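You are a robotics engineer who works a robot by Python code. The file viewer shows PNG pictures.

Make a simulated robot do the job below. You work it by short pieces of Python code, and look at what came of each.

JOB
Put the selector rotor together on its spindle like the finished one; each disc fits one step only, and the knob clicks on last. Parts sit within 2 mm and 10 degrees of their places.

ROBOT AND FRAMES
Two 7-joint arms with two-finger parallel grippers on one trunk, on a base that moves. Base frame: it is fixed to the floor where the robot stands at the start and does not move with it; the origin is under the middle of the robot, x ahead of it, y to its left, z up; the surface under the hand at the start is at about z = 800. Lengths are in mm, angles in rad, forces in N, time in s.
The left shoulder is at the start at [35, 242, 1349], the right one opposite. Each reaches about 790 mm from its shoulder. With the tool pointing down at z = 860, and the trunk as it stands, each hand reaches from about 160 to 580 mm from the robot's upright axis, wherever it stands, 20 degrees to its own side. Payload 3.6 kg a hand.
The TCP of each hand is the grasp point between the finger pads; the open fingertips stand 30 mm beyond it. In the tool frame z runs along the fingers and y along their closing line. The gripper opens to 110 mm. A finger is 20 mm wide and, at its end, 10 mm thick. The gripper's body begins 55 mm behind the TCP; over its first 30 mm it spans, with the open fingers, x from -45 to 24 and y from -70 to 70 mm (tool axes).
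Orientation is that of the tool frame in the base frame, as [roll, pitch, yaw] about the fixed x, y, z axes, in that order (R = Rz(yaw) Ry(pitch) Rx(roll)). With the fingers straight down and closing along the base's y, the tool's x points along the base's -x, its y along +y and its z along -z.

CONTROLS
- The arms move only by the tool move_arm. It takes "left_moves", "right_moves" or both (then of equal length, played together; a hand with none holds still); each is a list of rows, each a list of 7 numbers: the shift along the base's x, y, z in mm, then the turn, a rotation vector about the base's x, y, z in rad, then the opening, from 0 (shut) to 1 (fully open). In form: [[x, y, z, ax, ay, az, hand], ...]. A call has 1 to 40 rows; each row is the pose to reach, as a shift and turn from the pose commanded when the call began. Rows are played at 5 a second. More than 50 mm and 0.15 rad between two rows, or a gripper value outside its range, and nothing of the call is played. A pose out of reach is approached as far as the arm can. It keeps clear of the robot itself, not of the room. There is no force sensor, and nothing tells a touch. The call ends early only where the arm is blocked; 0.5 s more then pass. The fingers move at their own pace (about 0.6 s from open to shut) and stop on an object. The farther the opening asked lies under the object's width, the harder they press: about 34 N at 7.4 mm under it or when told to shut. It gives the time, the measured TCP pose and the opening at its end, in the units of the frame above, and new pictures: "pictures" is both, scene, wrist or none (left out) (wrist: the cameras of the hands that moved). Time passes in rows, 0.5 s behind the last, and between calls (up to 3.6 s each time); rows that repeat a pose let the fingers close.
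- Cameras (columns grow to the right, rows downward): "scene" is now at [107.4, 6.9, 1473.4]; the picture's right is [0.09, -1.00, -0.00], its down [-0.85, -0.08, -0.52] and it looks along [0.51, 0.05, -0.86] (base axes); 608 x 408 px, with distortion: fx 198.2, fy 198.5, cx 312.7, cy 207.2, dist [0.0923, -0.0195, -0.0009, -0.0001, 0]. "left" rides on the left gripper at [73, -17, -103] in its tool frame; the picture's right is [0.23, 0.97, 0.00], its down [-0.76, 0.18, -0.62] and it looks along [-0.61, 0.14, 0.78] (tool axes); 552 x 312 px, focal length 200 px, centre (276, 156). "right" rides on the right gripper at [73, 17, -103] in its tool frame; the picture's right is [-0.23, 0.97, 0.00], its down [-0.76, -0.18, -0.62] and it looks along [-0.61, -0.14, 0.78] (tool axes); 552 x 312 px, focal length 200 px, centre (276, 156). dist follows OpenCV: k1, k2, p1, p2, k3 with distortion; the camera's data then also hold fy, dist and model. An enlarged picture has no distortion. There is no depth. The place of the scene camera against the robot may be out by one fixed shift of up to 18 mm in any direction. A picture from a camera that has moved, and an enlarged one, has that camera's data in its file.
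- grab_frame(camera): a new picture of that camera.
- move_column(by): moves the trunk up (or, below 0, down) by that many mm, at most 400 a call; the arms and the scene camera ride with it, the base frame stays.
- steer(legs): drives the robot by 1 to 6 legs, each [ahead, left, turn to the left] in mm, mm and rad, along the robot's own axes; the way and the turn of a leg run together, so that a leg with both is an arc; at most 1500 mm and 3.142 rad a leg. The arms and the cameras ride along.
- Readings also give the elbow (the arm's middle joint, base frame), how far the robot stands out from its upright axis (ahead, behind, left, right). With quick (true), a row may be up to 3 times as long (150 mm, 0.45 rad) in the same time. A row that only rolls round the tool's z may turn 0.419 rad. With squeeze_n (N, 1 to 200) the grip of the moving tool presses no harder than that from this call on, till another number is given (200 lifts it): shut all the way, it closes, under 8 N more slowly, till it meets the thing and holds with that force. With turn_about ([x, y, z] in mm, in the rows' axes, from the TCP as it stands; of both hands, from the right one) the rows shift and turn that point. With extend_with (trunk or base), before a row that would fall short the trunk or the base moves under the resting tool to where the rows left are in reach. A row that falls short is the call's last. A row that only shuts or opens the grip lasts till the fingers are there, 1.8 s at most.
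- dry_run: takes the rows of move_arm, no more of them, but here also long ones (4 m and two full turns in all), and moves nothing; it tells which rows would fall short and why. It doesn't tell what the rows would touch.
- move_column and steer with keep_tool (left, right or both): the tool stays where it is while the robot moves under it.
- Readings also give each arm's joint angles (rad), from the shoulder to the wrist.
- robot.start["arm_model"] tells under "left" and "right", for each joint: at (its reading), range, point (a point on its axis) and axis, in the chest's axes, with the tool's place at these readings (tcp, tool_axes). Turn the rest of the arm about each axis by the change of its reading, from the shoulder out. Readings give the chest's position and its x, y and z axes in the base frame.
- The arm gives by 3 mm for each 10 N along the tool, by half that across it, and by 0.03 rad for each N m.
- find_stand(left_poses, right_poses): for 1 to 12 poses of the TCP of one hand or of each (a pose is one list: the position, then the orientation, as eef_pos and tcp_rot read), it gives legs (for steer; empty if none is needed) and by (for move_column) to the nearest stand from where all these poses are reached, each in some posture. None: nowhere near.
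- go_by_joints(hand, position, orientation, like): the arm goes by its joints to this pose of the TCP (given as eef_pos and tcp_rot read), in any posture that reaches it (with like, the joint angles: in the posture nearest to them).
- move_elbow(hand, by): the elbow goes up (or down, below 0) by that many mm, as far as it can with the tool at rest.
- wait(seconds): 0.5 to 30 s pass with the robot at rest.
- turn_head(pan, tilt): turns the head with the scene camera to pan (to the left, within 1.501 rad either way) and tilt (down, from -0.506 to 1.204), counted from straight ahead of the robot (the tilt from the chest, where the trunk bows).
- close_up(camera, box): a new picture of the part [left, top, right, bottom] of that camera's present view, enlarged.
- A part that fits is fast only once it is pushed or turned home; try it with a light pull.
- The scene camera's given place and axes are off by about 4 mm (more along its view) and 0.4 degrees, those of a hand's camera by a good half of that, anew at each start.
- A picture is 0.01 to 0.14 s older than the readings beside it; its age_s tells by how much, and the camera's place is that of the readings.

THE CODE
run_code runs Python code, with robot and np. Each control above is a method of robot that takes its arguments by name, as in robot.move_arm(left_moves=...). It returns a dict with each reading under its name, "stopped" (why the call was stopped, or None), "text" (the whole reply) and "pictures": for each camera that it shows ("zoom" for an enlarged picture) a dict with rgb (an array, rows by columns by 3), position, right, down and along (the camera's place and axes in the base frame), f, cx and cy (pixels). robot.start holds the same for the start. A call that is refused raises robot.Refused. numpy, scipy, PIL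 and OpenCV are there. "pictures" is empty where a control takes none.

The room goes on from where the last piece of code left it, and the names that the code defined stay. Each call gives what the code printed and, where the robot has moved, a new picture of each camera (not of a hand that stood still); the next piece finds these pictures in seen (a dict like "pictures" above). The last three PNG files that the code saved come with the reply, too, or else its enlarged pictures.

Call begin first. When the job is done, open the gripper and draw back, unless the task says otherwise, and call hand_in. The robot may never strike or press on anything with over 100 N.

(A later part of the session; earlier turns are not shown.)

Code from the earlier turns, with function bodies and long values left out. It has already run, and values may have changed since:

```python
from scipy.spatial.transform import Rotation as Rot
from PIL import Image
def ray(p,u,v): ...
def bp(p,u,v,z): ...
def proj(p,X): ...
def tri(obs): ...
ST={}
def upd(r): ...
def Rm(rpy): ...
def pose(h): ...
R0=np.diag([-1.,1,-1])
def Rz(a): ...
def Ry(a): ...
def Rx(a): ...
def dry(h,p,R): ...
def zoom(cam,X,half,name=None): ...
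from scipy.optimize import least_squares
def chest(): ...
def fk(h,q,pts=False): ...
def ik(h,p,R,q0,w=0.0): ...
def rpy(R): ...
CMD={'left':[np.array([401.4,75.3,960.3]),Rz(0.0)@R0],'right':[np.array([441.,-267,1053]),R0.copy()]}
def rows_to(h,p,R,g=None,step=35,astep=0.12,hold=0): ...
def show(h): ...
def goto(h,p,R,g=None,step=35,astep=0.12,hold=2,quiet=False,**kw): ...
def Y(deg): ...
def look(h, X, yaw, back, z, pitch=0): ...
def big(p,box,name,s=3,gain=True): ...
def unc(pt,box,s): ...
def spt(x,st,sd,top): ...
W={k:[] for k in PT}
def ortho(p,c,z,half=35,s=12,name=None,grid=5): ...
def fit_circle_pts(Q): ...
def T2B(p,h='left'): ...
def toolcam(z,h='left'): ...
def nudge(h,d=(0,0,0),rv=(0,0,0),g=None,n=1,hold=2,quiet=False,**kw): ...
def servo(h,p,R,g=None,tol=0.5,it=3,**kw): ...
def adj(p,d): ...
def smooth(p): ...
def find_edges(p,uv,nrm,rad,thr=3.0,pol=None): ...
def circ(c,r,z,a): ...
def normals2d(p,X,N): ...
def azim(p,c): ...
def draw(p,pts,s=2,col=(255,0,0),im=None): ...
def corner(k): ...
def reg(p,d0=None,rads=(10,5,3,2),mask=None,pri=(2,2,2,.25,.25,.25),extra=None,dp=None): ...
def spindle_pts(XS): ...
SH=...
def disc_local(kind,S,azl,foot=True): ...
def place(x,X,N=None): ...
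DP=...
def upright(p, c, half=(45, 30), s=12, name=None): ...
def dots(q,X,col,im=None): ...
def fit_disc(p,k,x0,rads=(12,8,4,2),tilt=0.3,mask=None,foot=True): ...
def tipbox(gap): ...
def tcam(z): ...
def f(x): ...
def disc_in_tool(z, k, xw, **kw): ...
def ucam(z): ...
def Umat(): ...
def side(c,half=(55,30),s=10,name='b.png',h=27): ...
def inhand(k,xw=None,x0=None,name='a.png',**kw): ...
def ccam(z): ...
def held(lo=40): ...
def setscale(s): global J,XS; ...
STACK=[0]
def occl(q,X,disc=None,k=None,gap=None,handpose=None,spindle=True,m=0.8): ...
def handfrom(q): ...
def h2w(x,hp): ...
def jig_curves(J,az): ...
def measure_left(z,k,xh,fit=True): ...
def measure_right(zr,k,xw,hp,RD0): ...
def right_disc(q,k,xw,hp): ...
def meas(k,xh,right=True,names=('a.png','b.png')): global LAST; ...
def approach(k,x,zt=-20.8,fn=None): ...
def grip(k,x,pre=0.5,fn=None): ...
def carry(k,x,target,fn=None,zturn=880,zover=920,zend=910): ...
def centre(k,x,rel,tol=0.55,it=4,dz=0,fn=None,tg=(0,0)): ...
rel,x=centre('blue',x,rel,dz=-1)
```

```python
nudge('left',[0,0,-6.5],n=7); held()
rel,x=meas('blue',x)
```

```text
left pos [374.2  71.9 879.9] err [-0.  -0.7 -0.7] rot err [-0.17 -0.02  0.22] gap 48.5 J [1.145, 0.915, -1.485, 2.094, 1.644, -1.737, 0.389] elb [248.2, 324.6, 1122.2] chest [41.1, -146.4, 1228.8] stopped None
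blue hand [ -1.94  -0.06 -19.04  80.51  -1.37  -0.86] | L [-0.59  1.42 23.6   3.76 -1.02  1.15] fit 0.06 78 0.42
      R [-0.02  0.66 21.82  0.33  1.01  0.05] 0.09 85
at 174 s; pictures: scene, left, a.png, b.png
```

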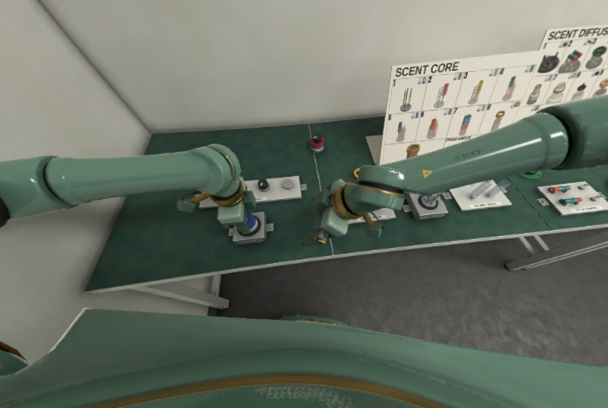

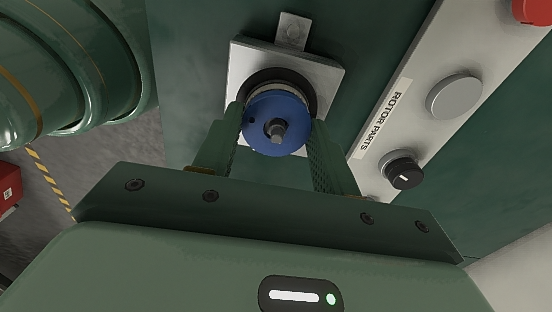

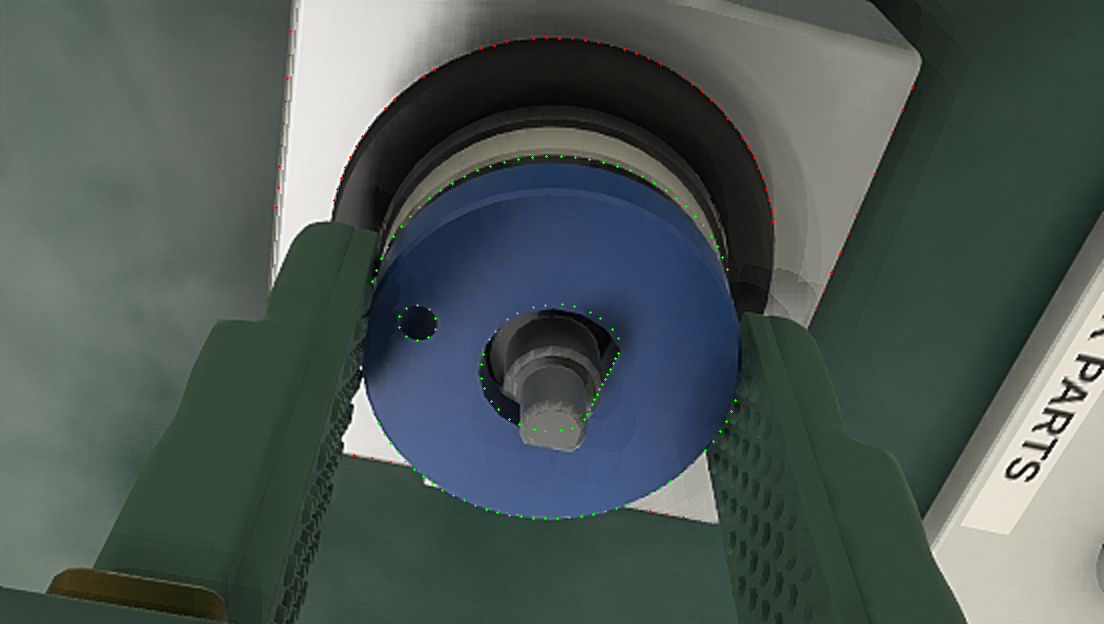

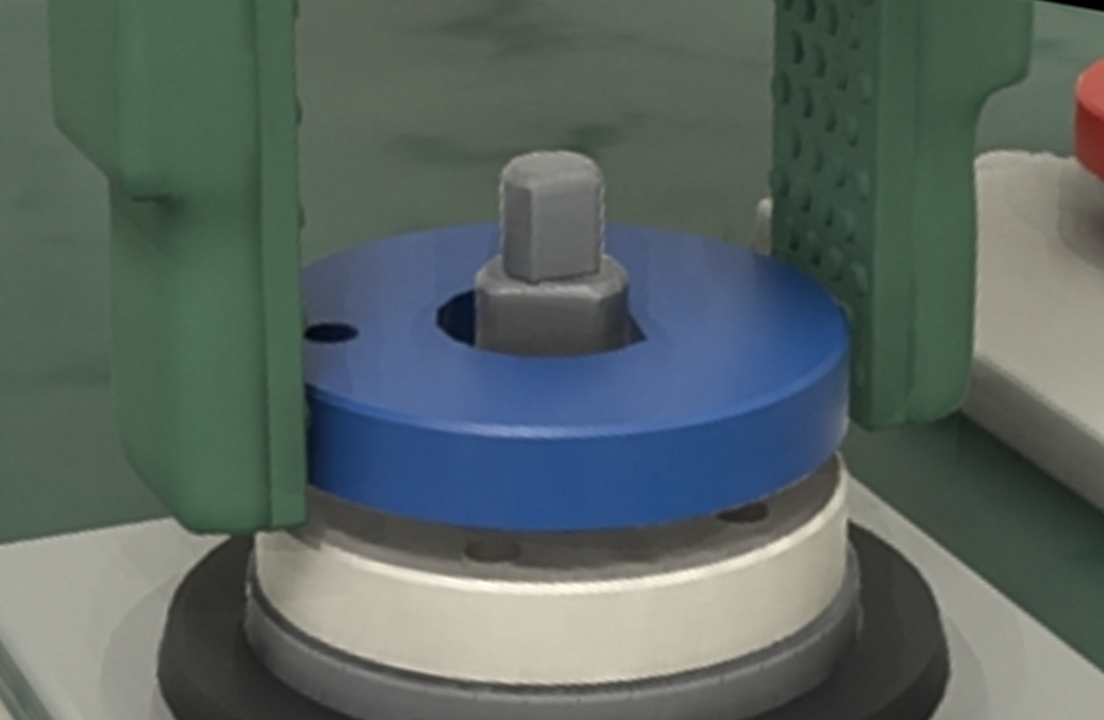

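```python
x=np.array([-0.61,-0.03,-20.34,79.19,-0.19,0.15])
def measure_left(z,k,xh,fit=True):
    if fit: xh,e1,uvd=fit_disc(ucam(z),k,xh,rads=(6,3,2),tilt=1,foot=False)
    else: uvd=np.zeros((0,2)); e1=0
    zc=ccam(z); gap=ST['left_finger_gap']
    def mask(q,X,uv):
        hp=handfrom(q); return occl(q,X,h2w(xh,hp),k,gap,hp)
    d,e,n,t=reg(zc,rads=(14,8,4,2),mask=mask,pri=(3,3,3,.3,.3,.3))
    q=adj(zc,d); hp=handfrom(q); xw=h2w(xh,hp)
    im=draw(z,uvd,col=(0,255,0)); im=draw(z,t,im=im)
    return xw,xh,hp,q,im,(d,e,n,e1)
nudge('left',[0,0,-3],n=4); held()
rel,x=meas('blue',x,right=False)
nudge('left',g=0.47,hold=3,quiet=True); nudge('left',g=0.6,hold=3)
rel,x2=meas('blue',x-[0,0,1,0,0,0])
```

```text
left pos [374.5  71.6 877.7] err [ 0.3 -1.   0.1] rot err [-0.27 -0.1   0.05] gap 48.5 J [1.138, 0.915, -1.485, 2.091, 1.635, -1.728, 0.382] elb [244.2, 325.6, 1120.4] chest [40.9, -146.7, 1228.9] stopped None
blue hand [ -0.54   0.02 -20.46  79.12  -0.35   0.06] | L [-0.18  0.18 20.    2.3  -0.07  0.31] fit 0.09 80 0.14
left pos [373.2  72.4 875.7] err [-1.  -0.2 -1.9] rot err [-0.27 -0.1   0.11] gap 65.8 J [1.136, 0.915, -1.485, 2.091, 1.632, -1.726, 0.382] elb [242.1, 323.0, 1120.5] chest [40.6, -146.5, 1228.9] stopped None
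blue hand [  0.18   0.64 -21.56  79.66  -0.12  -0.37] | L [-0.25 -0.21 17.82  2.91 -0.39 -0.08] fit 0.09 92 0.13
      R [-0.21 -0.15 17.78  2.49  0.84 -0.12] 0.08 84
at 178 s; pictures: scene, left, a.png, b.png
```

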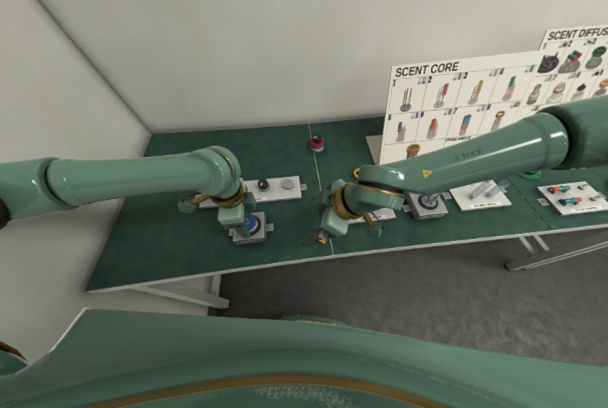

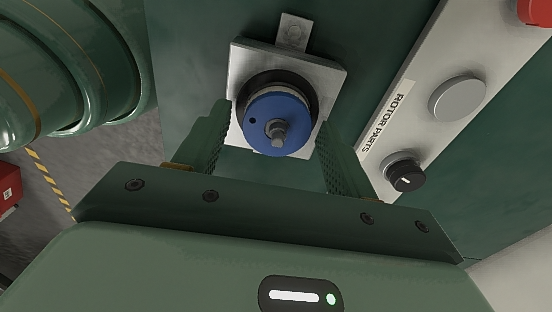

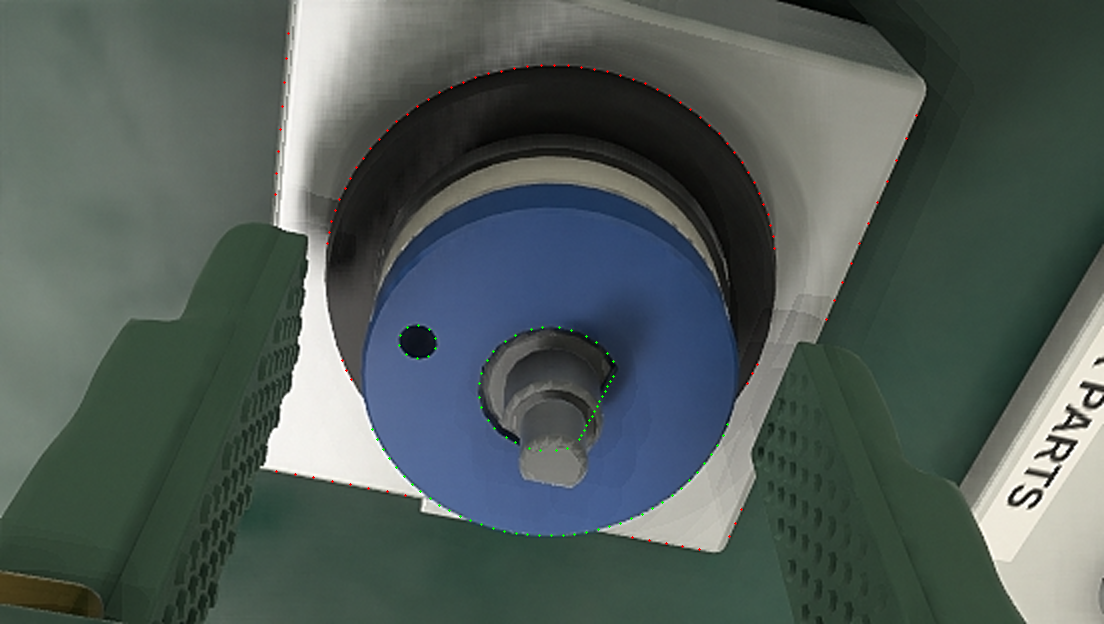

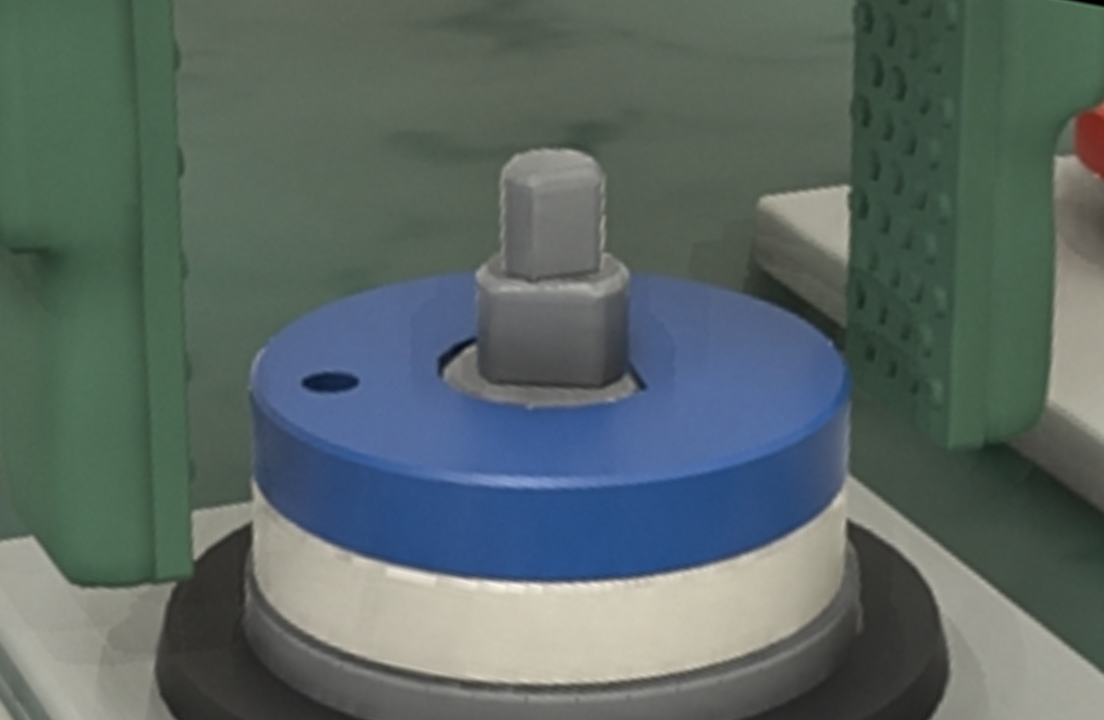

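```python
STACK[0]=2
nudge('left',[0,0,52],n=4,g=0.62)
YR=-125.5
goto('left',[493,223,925],Y(YR))
goto('left',[493,223,875],Y(YR),step=20)
x=inhand('red',x0=[0,0,-47,203.6-YR-360,0,0],rads=(20,12,8,4,2))
```

```text
left pos [374.   73.6 929.8] err [-0.2  1.   0.2] rot err [-0.27 -0.1   0.11] gap 67.9 J [1.262, 0.953, -1.466, 2.176, 1.806, -1.829, 0.457] elb [250.7, 331.6, 1148.4] chest [40.6, -146.5, 1228.9] stopped None
left pos [492.7 223.8 925.4] err [-0.3  0.8  0.4] rot err [-0.35  0.21 -0.07] gap 67.9 J [1.204, 1.012, -1.25, 1.573, 1.885, -1.785, -1.107] elb [231.6, 348.3, 1150.6] chest [40.6, -146.4, 1228.9] stopped None
left pos [492.9 223.7 874.6] err [-0.1  0.7 -0.4] rot err [-0.25  0.14  0.1 ] gap 67.9 J [1.108, 0.963, -1.25, 1.494, 1.77, -1.66, -1.183] elb [232.2, 335.7, 1125.3] chest [40.5, -146.4, 1228.9] stopped None
red in hand frame [ -0.04  -0.63 -47.17 -31.1   -0.09   0.04] 0.08
at 182 s; pictures: scene, left, a.png
```

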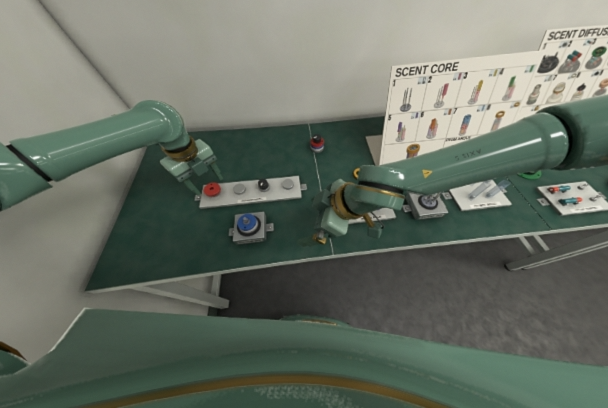

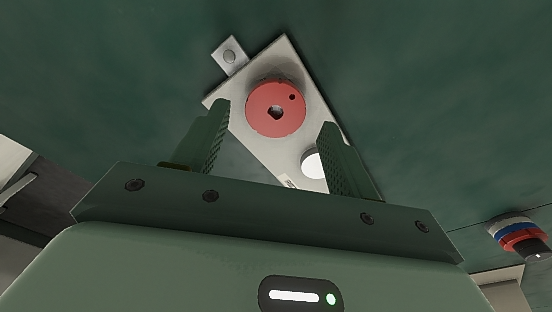

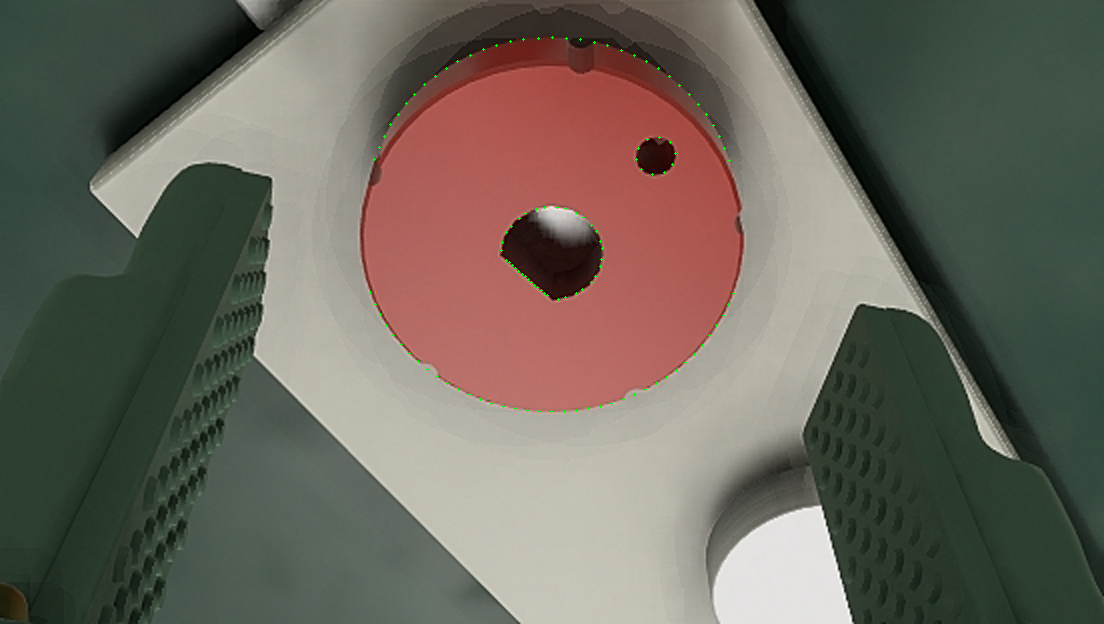

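```python
x=approach('red',x)
x=grip('red',x)
nudge('left',[0,0,12],n=4); held()
x=inhand('red',x0=x,tilt=2)
```

```text
left pos [494.4 221.9 854.1] err [ 1.9 -1.5 -0.5] rot err [-0.25  0.14  0.1 ] gap 67.9 J [1.072, 0.937, -1.251, 1.456, 1.726, -1.611, -1.213] elb [235.7, 331.2, 1115.9] chest [40.7, -146.5, 1228.9] stopped None
red in hand frame [ -1.4   -1.73 -25.76 -31.08  -0.05   0.16] 0.1
red in hand frame [ -0.14   1.88 -21.2  -31.03  -0.08   0.19] 0.1
red in hand frame [  0.16   0.67 -20.21 -31.03  -0.08   0.18] 0.1
left pos [492.8 224.6 848.2] err [-0.2 -0.2 -1.2] rot err [-0.35  0.21  0.05] gap 48.9 J [1.061, 0.937, -1.25, 1.443, 1.719, -1.597, -1.23] elb [238.4, 329.5, 1115.4] chest [40.7, -146.4, 1228.9] stopped None
red in hand frame [  0.09  -0.06 -20.26 -30.96  -0.48   0.26] 0.11
left pos [491.8 224.5 860. ] err [-1.2 -0.3 -1.4] rot err [-0.35  0.21  0.05] gap 48.9 J [1.079, 0.955, -1.246, 1.473, 1.744, -1.627, -1.208] elb [232.7, 333.9, 1121.4] chest [40.8, -146.4, 1228.9] stopped None
red in hand frame [  0.14  -0.05 -20.35 -31.06  -0.44   0.14] 0.1
at 191 s; pictures: scene, left, a.png
```

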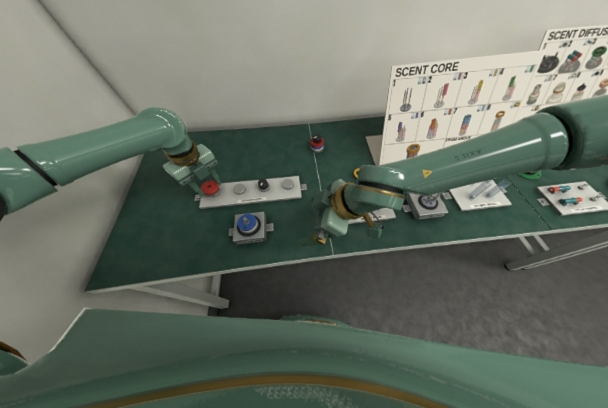

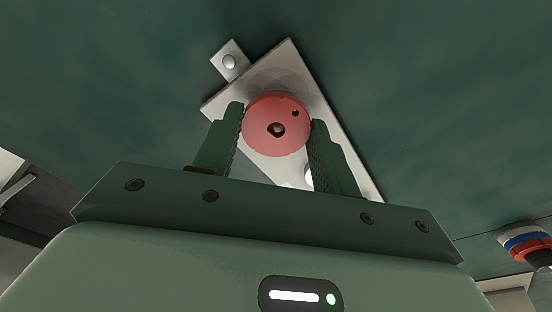

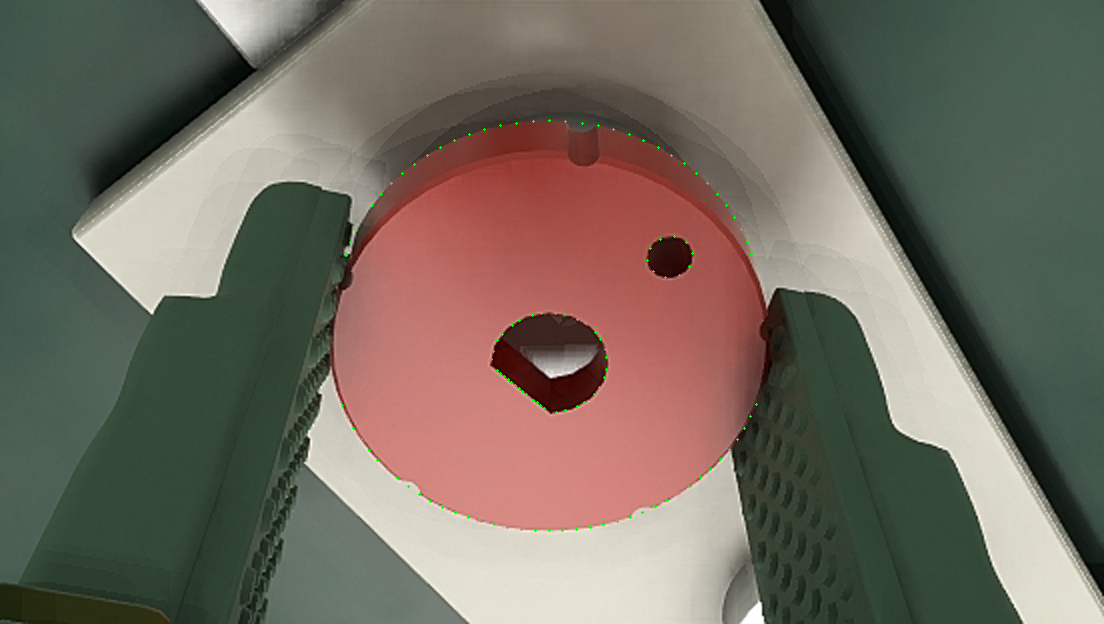

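```python
x=carry('red',x,-107.6-0.2)
rel,x=meas('red',x)
```

```text
turn -125.5 -76.74028604718335
red in hand frame [  0.2   -0.05 -20.48 -31.11  -0.18   0.16] 0.15
left pos [374.9  70.1 909.6] err [ 0.1 -2.1 -0.4] rot err [-0.44  0.08  0.1 ] gap 48.9 J [1.192, 0.937, -1.45, 2.14, 1.738, -1.789, 0.417] elb [244.6, 328.6, 1133.4] chest [40.5, -146.5, 1229.5] stopped None
red hand [  0.21  -0.08 -20.44 -31.05  -0.11  -0.11] | L [   0.69   -0.95   52.39 -107.71   -0.88    0.13] fit 0.1 60 0.11
      R [   0.33   -0.95   52.1  -107.54    0.64    0.17] 0.09 94
at 204 s; pictures: scene, left, a.png, b.png
```

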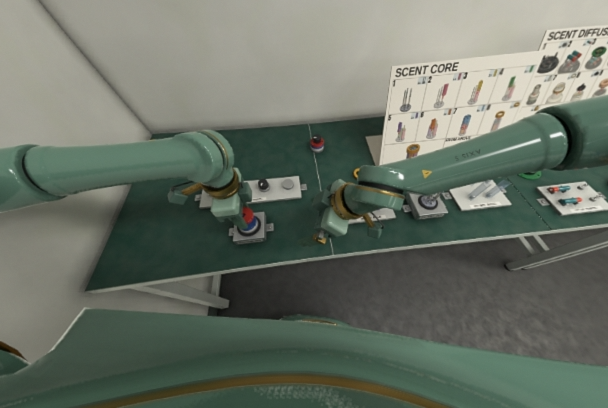

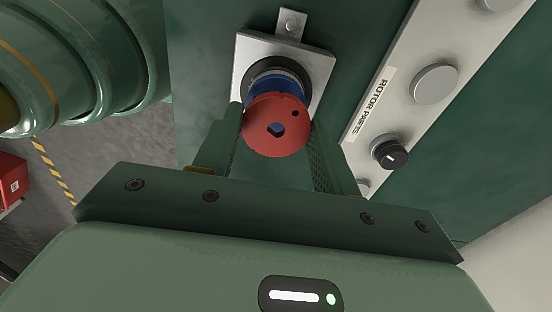

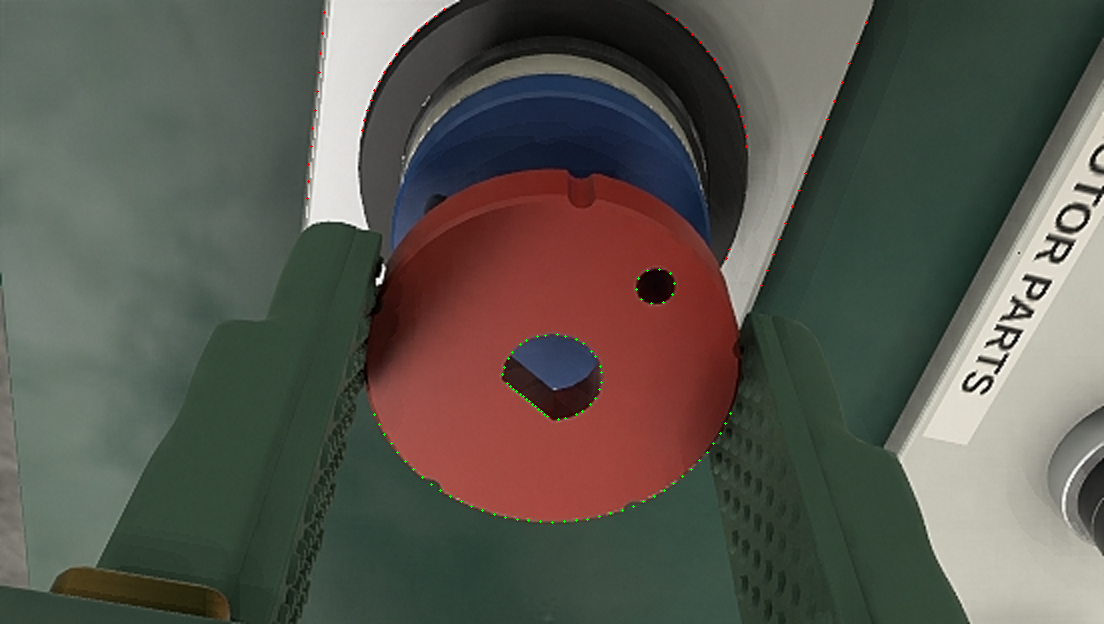

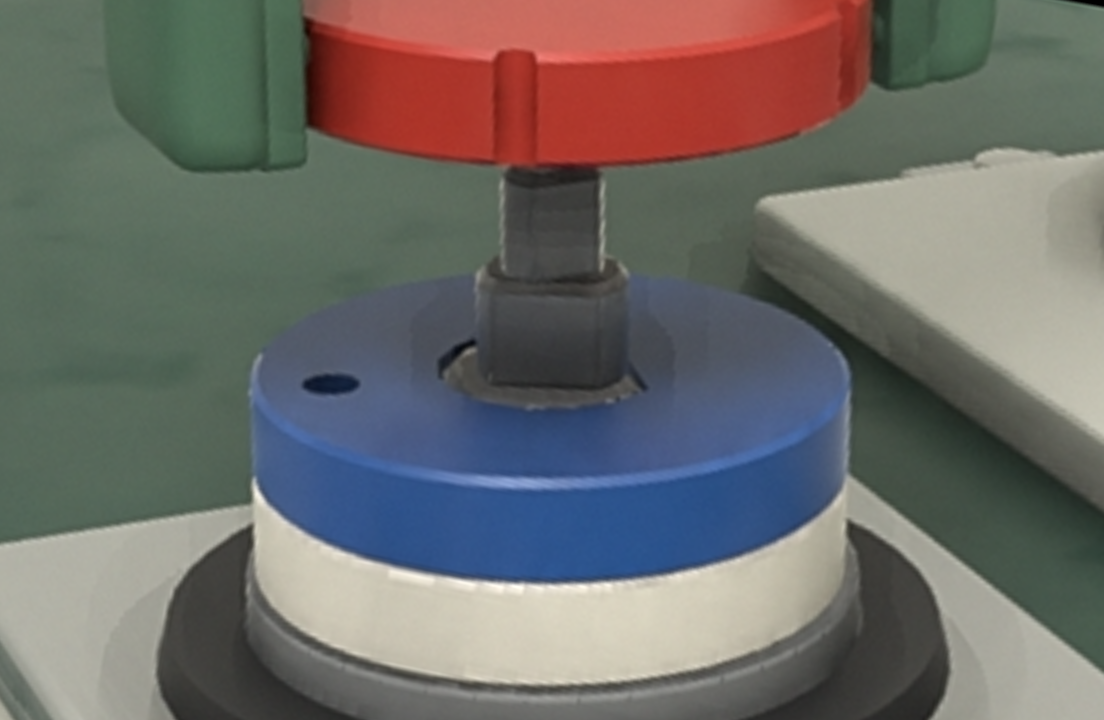

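```python
nudge('left',[-0.5,0.4,-4],rv=[0.2,0,0],n=2); held()
rel,x=meas('red',x,right=False)
nudge('left',[-rel[0]*0.6,(-0.3-rel[1])*0.6,-1],hold=0,quiet=True)
nudge('left',[0,0,39.5-rel[2]+1],n=6); held()
rel,x=meas('red',x,right=False)
rel,x=centre('red',x,rel,tol=0.5)
rel,x=meas('red',x)
```

```text
left pos [374.7  72.5 906. ] err [ 0.4 -0.1  0. ] rot err [-0.14 -0.05 -0.07] gap 48.9 J [1.185, 0.934, -1.457, 2.135, 1.728, -1.791, 0.421] elb [246.8, 330.4, 1133.4] chest [40.4, -146.4, 1229.5] stopped None
red hand [  0.18  -0.1  -20.39 -31.11  -0.31  -0.06] | L [  -0.3     0.18   48.04 -107.78   -0.31    0.32] fit 0.06 65 0.11
left pos [373.1  71.5 896.5] err [-1.4 -0.8 -1. ] rot err [-0.14 -0.05 -0.07] gap 48.9 J [1.166, 0.927, -1.461, 2.124, 1.698, -1.773, 0.412] elb [242.7, 326.8, 1127.9] chest [40.5, -146.5, 1229.5] stopped None
red hand [  0.18  -0.09 -20.43 -31.12  -0.15  -0.17] | L [  -0.91   -0.92   39.54 -107.82   -0.54    0.22] fit 0.07 78 0.1
red hand [  0.2   -0.08 -20.46 -31.1   -0.1   -0.1 ] | L [   0.37   -0.84   40.31 -107.69   -0.19    0.07] fit 0.07 76 0.13
red hand [  0.22  -0.08 -20.49 -31.14  -0.05  -0.18] | L [  -0.32    0.25   39.95 -107.76   -0.38    0.1 ] fit 0.07 75 0.11
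red hand [  0.22  -0.08 -20.49 -31.13  -0.04  -0.17] | L [  -0.32    0.25   39.95 -107.77   -0.38    0.1 ] fit 0.06 76 0.12
      R [  -0.52    0.28   39.78 -104.19    0.98    0.14] 0.1 94
at 209 s; pictures: scene, left, a.png, b.png
```

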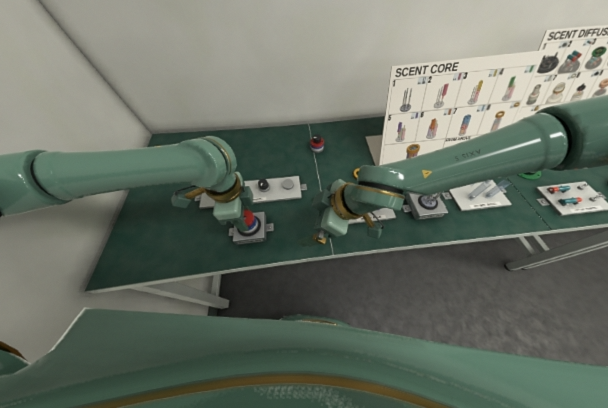

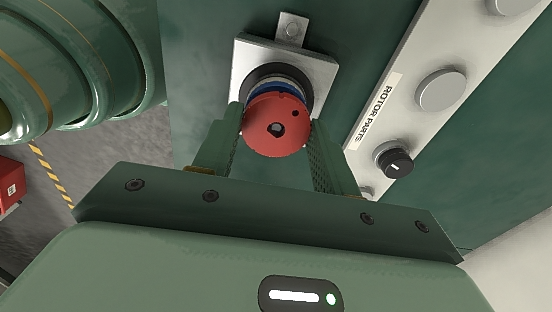

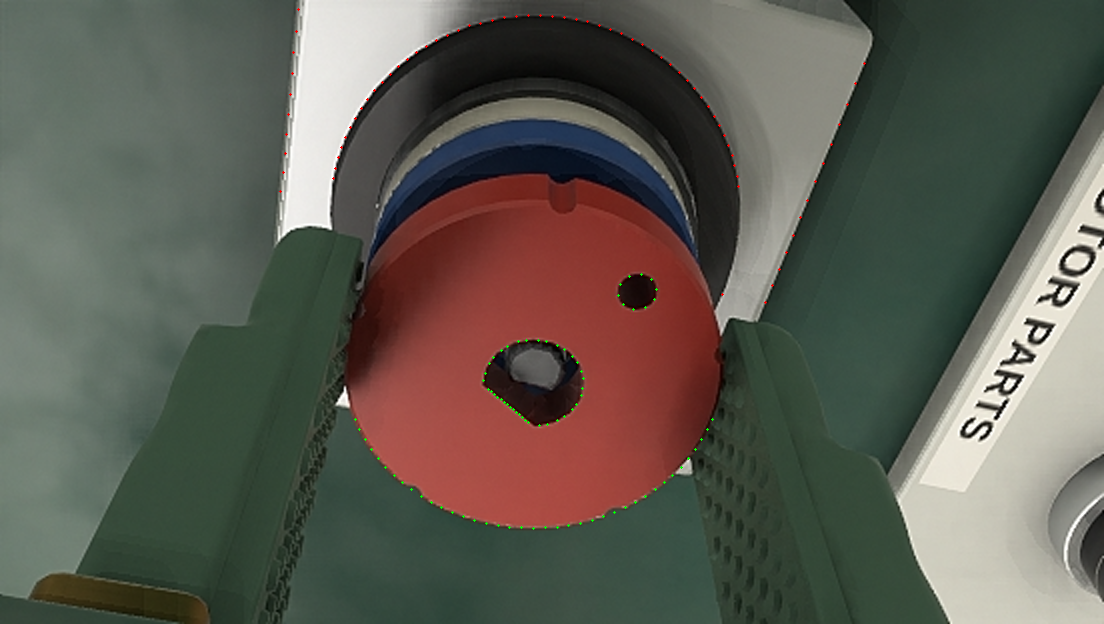

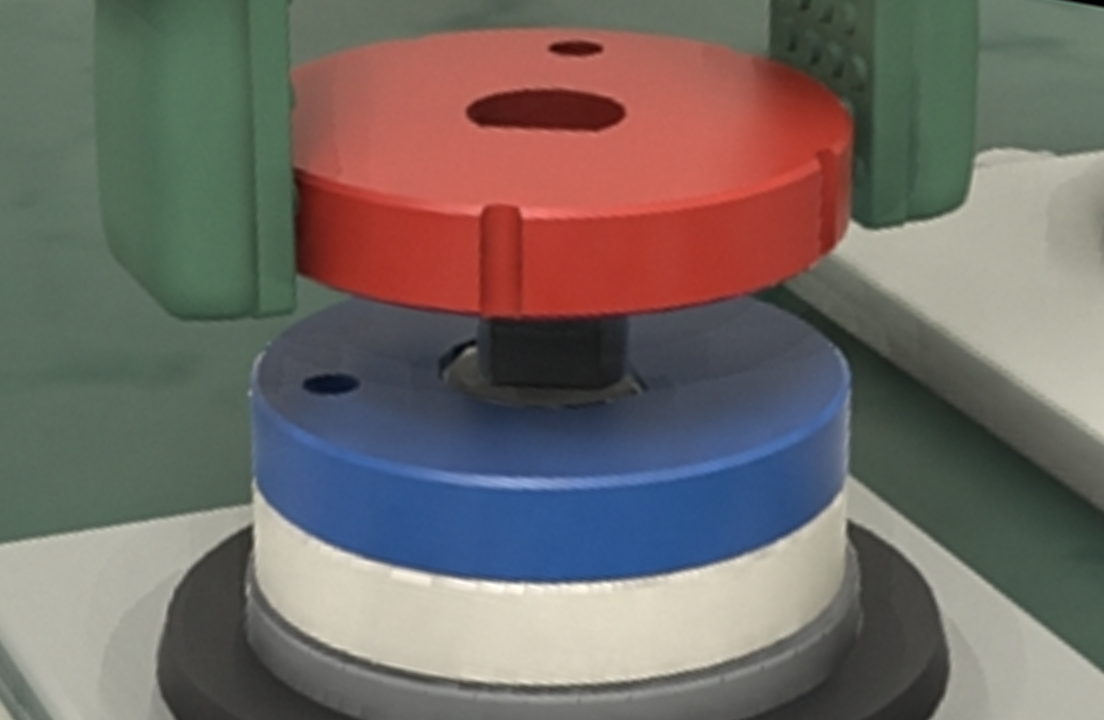

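```python
nudge('left',[0.3,0,-2],n=2,hold=0,quiet=True)
nudge('left',[0,0,-5],n=6); held()
rel,x=meas('red',x)
```

```text
left pos [374.6  71.9 888.8] err [-0.6 -1.6 -1.7] rot err [-0.13 -0.1  -0.07] gap 48.9 J [1.148, 0.925, -1.463, 2.112, 1.674, -1.758, 0.396] elb [244.5, 328.8, 1125.8] chest [40.6, -146.5, 1229.5] stopped None
red hand [  0.36  -0.04 -20.7  -31.14  -0.28  -0.3 ] | L [  -0.16   -0.12   32.12 -107.76   -0.55    0.15] fit 0.07 75 0.14
      R [  -0.31   -0.04   32.22 -105.84    0.91    0.17] 0.08 94
at 211 s; pictures: scene, left, a.png, b.png
```

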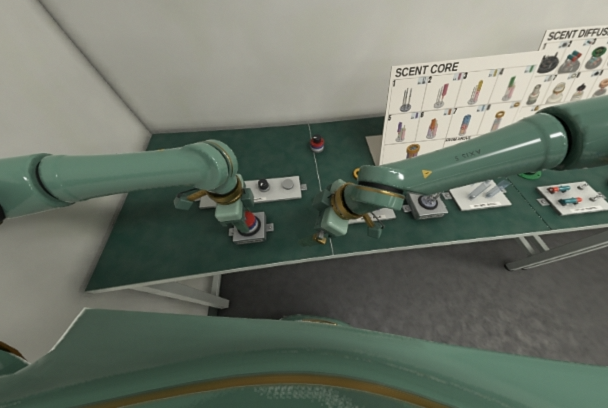

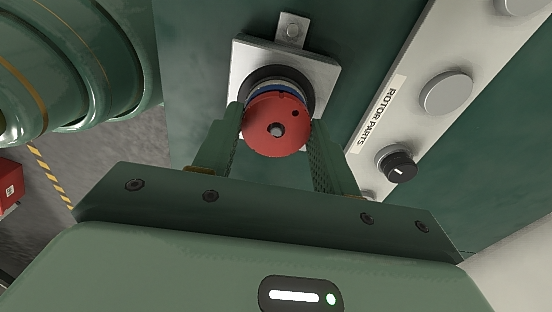

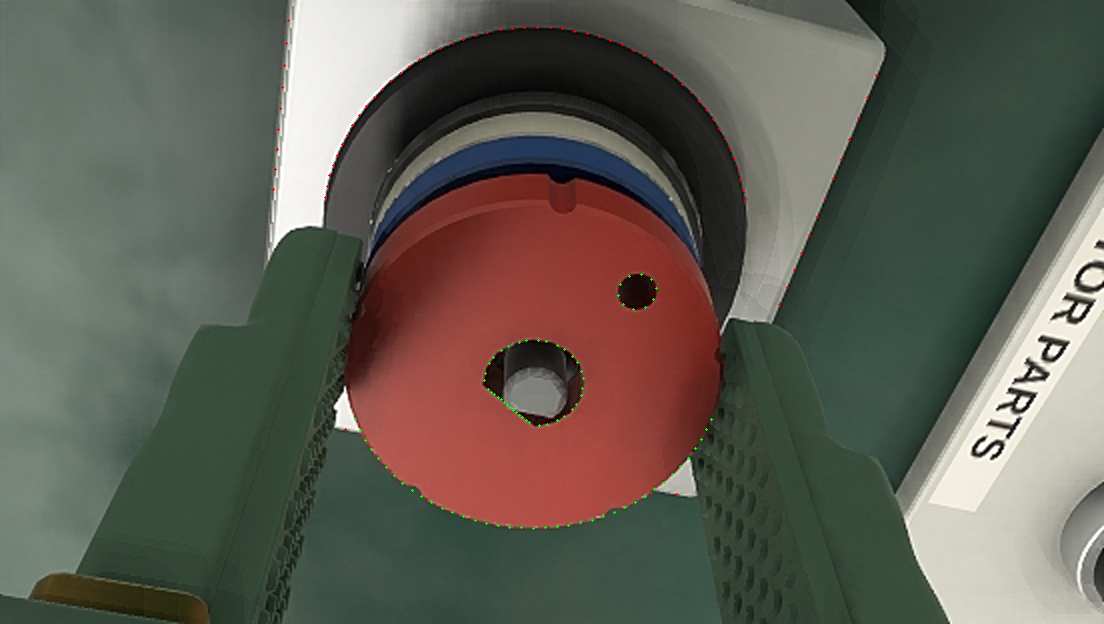

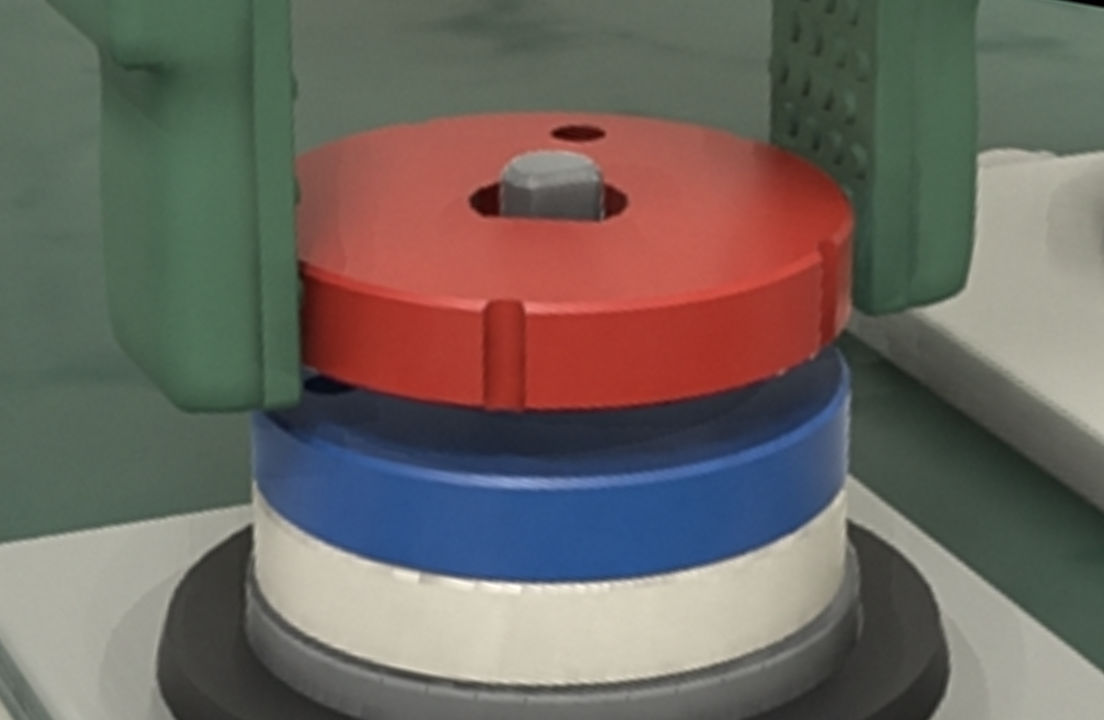

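```python
nudge('left',[0,0,-4.8],n=5); held()
rel,x=meas('red',x,right=False)
nudge('left',g=0.47,hold=3,quiet=True); nudge('left',g=0.6,hold=3)
rel,x2=meas('red',x-[0,0,1,0,0,0])
```

```text
left pos [373.   72.9 886.3] err [-2.2 -0.6  0.6] rot err [-0.13 -0.1  -0.07] gap 48.9 J [1.141, 0.923, -1.463, 2.105, 1.663, -1.751, 0.391] elb [243.5, 327.0, 1122.2] chest [42.5, -145.0, 1229.4] stopped None
red hand [  0.31  -0.09 -20.65 -31.23  -0.2   -0.26] | L [  -0.1     0.08   28.66 -107.87   -0.5     0.07] fit 0.07 75 0.14
left pos [372.7  73.  885.5] err [-2.5 -0.5 -0.2] rot err [-0.14 -0.05 -0.07] gap 65.5 J [1.138, 0.923, -1.464, 2.103, 1.662, -1.749, 0.389] elb [241.4, 325.5, 1125.7] chest [42.4, -145.0, 1229.3] stopped None
red hand [  0.45   0.05 -21.37 -31.09   0.07  -0.38] | L [  -0.24    0.06   26.95 -107.7    -0.54   -0.07] fit 0.09 87 0.1
      R [  -0.32    0.05   26.66 -107.62    0.91   -0.11] 0.1 94
at 215 s; pictures: scene, left, a.png, b.png
```

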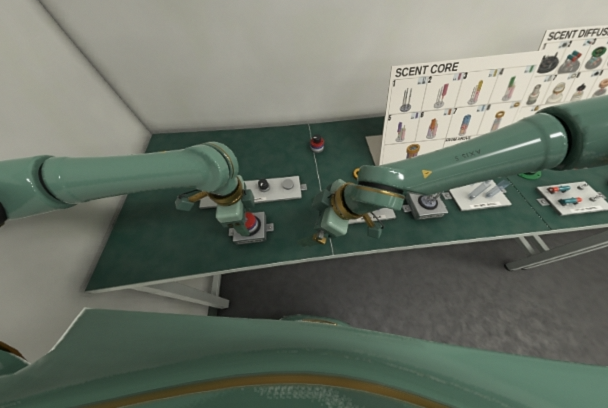

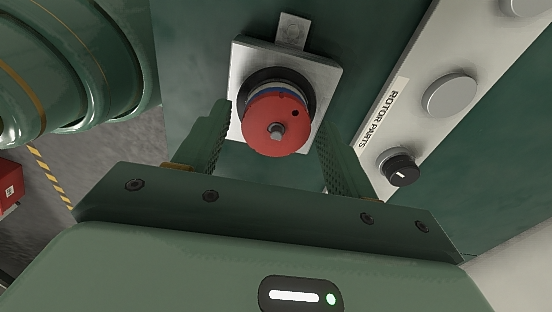

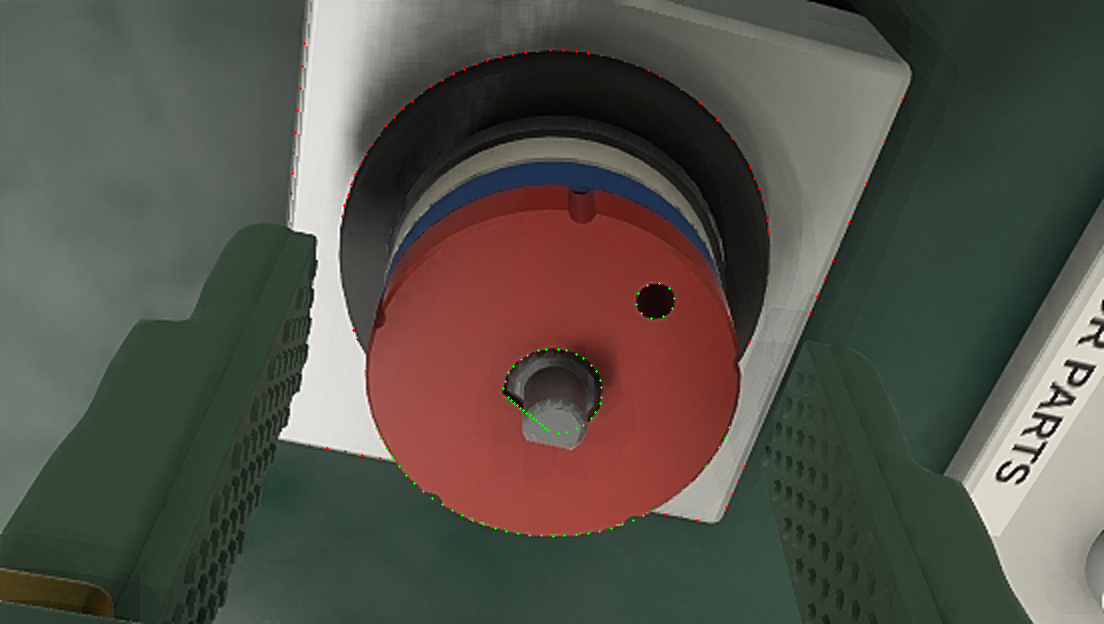

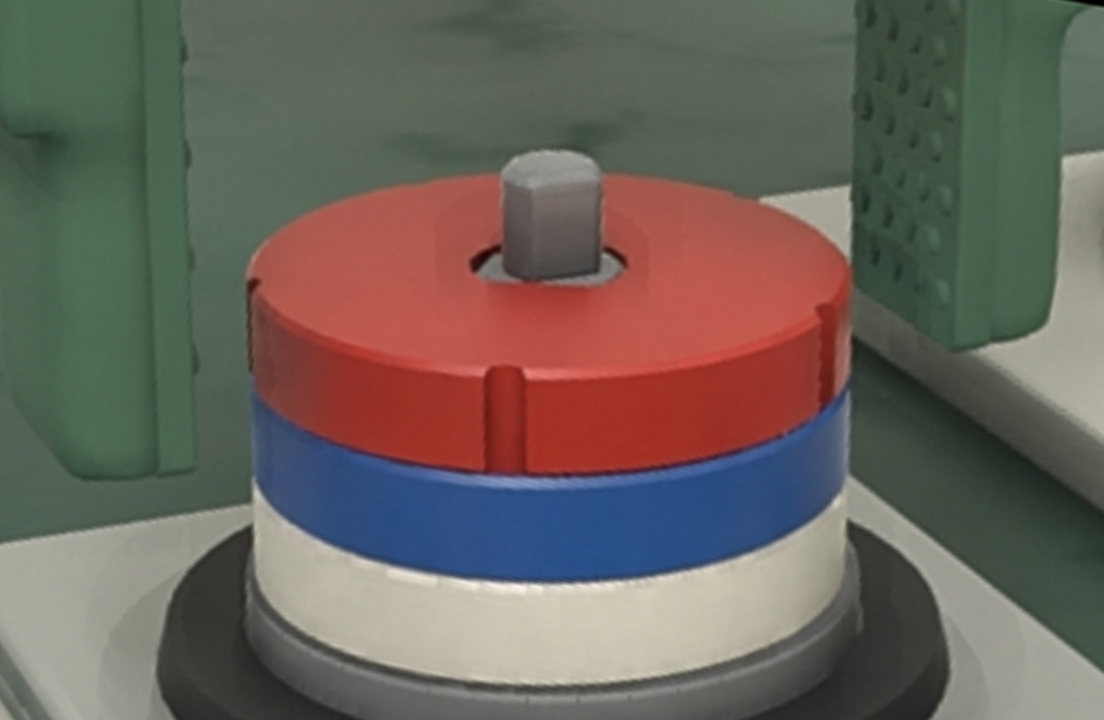

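```python
STACK[0]=3
nudge('left',[0,0,45],n=4,g=0.62)
YK=-185.
goto('left',[526,65,930],Y(YK),g=0.45)
goto('left',[526,65,885],Y(YK),step=20)
zk=zoom('left',T2B([0,0,48]),30,'a.png'); W['knob'].append(zk)
q,zr=side([526,65,830],(35,28),14)
```

```text
left pos [374.3  73.  930.5] err [-0.9 -0.5 -0.2] rot err [-0.14 -0.05 -0.07] gap 67.8 J [1.246, 0.948, -1.449, 2.166, 1.81, -1.836, 0.452] elb [248.2, 332.5, 1144.1] chest [42.4, -144.9, 1229.3] stopped None
left pos [524.3  64.1 928.3] err [-1.7 -0.9 -1.7] rot err [-0.    0.35  0.24] gap 49.8 J [1.222, 0.618, -1.216, 1.503, 1.85, -1.979, -1.766] elb [304.6, 254.2, 1118.3] chest [42.5, -145.0, 1229.3] stopped None
left pos [524.6  63.6 884.1] err [-1.4 -1.4 -0.9] rot err [-0.12  0.36  0.24] gap 49.8 J [1.138, 0.585, -1.21, 1.429, 1.728, -1.878, -1.855] elb [302.2, 246.5, 1093.3] chest [42.4, -145.0, 1229.4] stopped None
at 221 s; pictures: scene, left, a.png, b.png
```

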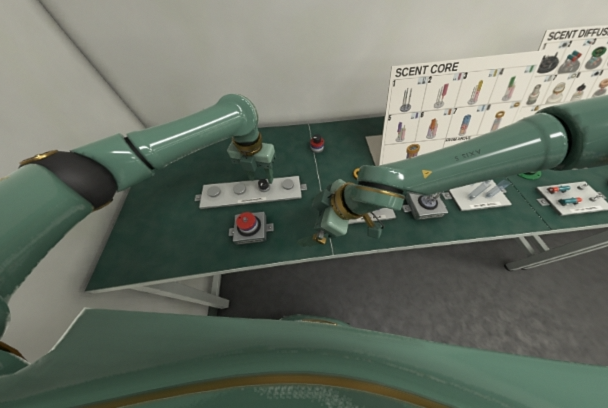

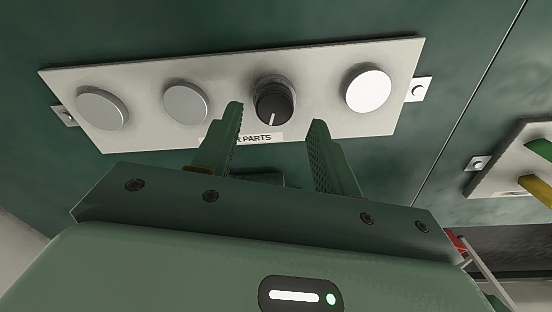

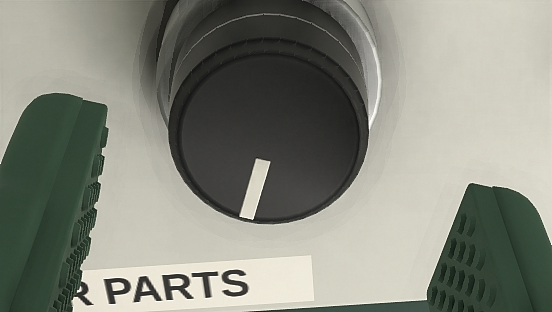

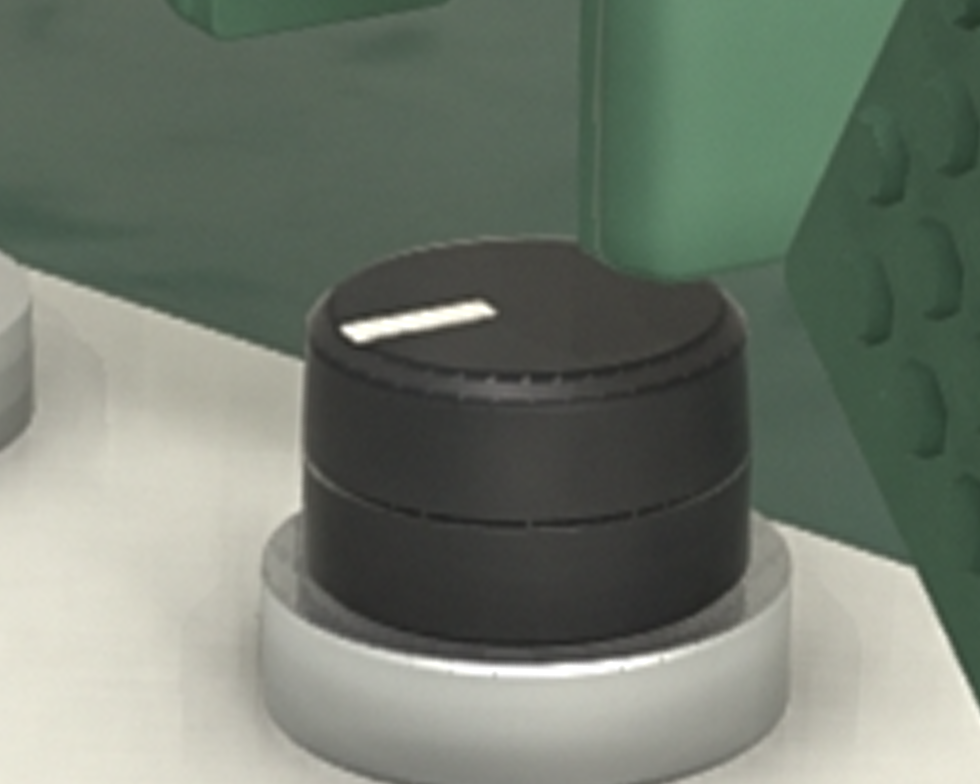

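```python
# knob shape: Rfar,zfar,Rfoot,zfoot,r0,r1,halfwidth, (unused)
SH['knob']=np.array([15.3,-1.0,16,-19.2,2.0,13.4,1.25,0])
_disc_local=disc_local
def disc_local(kind,S,azl,foot=True):
    if kind!='knob': return _disc_local(kind,S,azl,foot)
    Xs=[];Ns=[]
    for r,z,a in ((S[0],S[1],azl+np.radians(np.arange(112,249,4))),(S[2],S[3],azl+np.radians(np.arange(-72,73,4))))[:2 if foot else 1]:
        X,N=circ((0,0),r,z,a); Xs.append(X);Ns.append(N)
    t=np.linspace(.1,.9,12)
    for sy in(-1,1):
        Xs.append(np.c_[S[4]+(S[5]-S[4])*t,0*t+sy*S[6],0*t]); Ns.append(np.tile([0,sy,0.],(12,1)))
    for xx,sx in((S[4],-1),(S[5],1)):
        Xs.append(np.array([[xx,-.4,0],[xx,0,0],[xx,.4,0]])); Ns.append(np.tile([sx,0,0.],(3,1)))
    return np.vstack(Xs),np.vstack(Ns)
k='knob'; vs_=[ccam(p) for p in W[k]]; x=np.array([526,65.5,838,174.2,0,0]); S=SH[k].copy(); Dd=np.zeros((len(vs_),6))
pin=[((319,106),(298,162)),((223,140),(271,147)),((247,218),(263,160))]
for i,p in enumerate(vs_):
    s=least_squares(lambda d:np.r_[(proj(adj(p,np.r_[d,0,0,0]),place(x,np.array([[S[5],0,0],[S[4],0,0]])))-np.array(pin[i])).ravel(),d/3],np.zeros(3)); Dd[i,:3]=s.x
azs=[azim(p,x)-np.radians(x[3]) for p in vs_]
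for rad in (6,5,3,2):
    E=[]
    for p,d,az in zip(vs_,Dd,azs):
        X,N=place(x,*disc_local(k,S,az)); uv,n=normals2d(adj(p,d),X,N); t,ok=find_edges(p,uv,n,rad); E.append((t,n,ok))
    def f(y):
        x_=np.r_[y[:4],0,0]; S_=np.r_[y[4:11],0]; D_=y[11:].reshape(-1,6); o=[]
        for p,d,az,(t,n,ok) in zip(vs_,D_,azs,E):
            X=place(x_,disc_local(k,S_,az)[0]); o.append((((proj(adj(p,d),X)-t)*n).sum(1))[ok]/0.5)
        o.append((D_/[1,1,1,.2,.2,.2]).ravel()); o.append([(S_[2]-16)/0.02,(S_[3]+19.2)/0.5])
        return np.concatenate(o)
    s=least_squares(f,np.r_[x[:4],S[:7],Dd.ravel()],loss='soft_l1',max_nfev=40)
    x=np.r_[s.x[:4],0,0]; S=np.r_[s.x[4:11],0]; Dd=s.x[11:].reshape(-1,6)
print(x,S,np.median(np.abs(s.fun)));print(Dd.round(2)); SH[k]=S; DP[k]=x
Image.fromarray(np.hstack([draw(p,proj(adj(p,d),place(x,disc_local(k,S,az)[0])),col=(0,255,0))[:,300:820] for p,d,az in zip(vs_,Dd,azs)])).save('a.png')
```

```text
[524.457  65.248 837.243 173.039   0.      0.   ] [ 15.669  -2.224  15.998 -18.929   2.882  13.685   1.21    0.   ] 0.3368271435407405
[[-0.88 -0.01 -0.26 -0.05  0.21  0.06]
 [-0.29  0.07 -1.1  -0.31  0.42 -0.48]
 [ 2.88 -0.06  8.33  0.28 -0.15  0.17]]
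at 221 s; pictures: a.png
```

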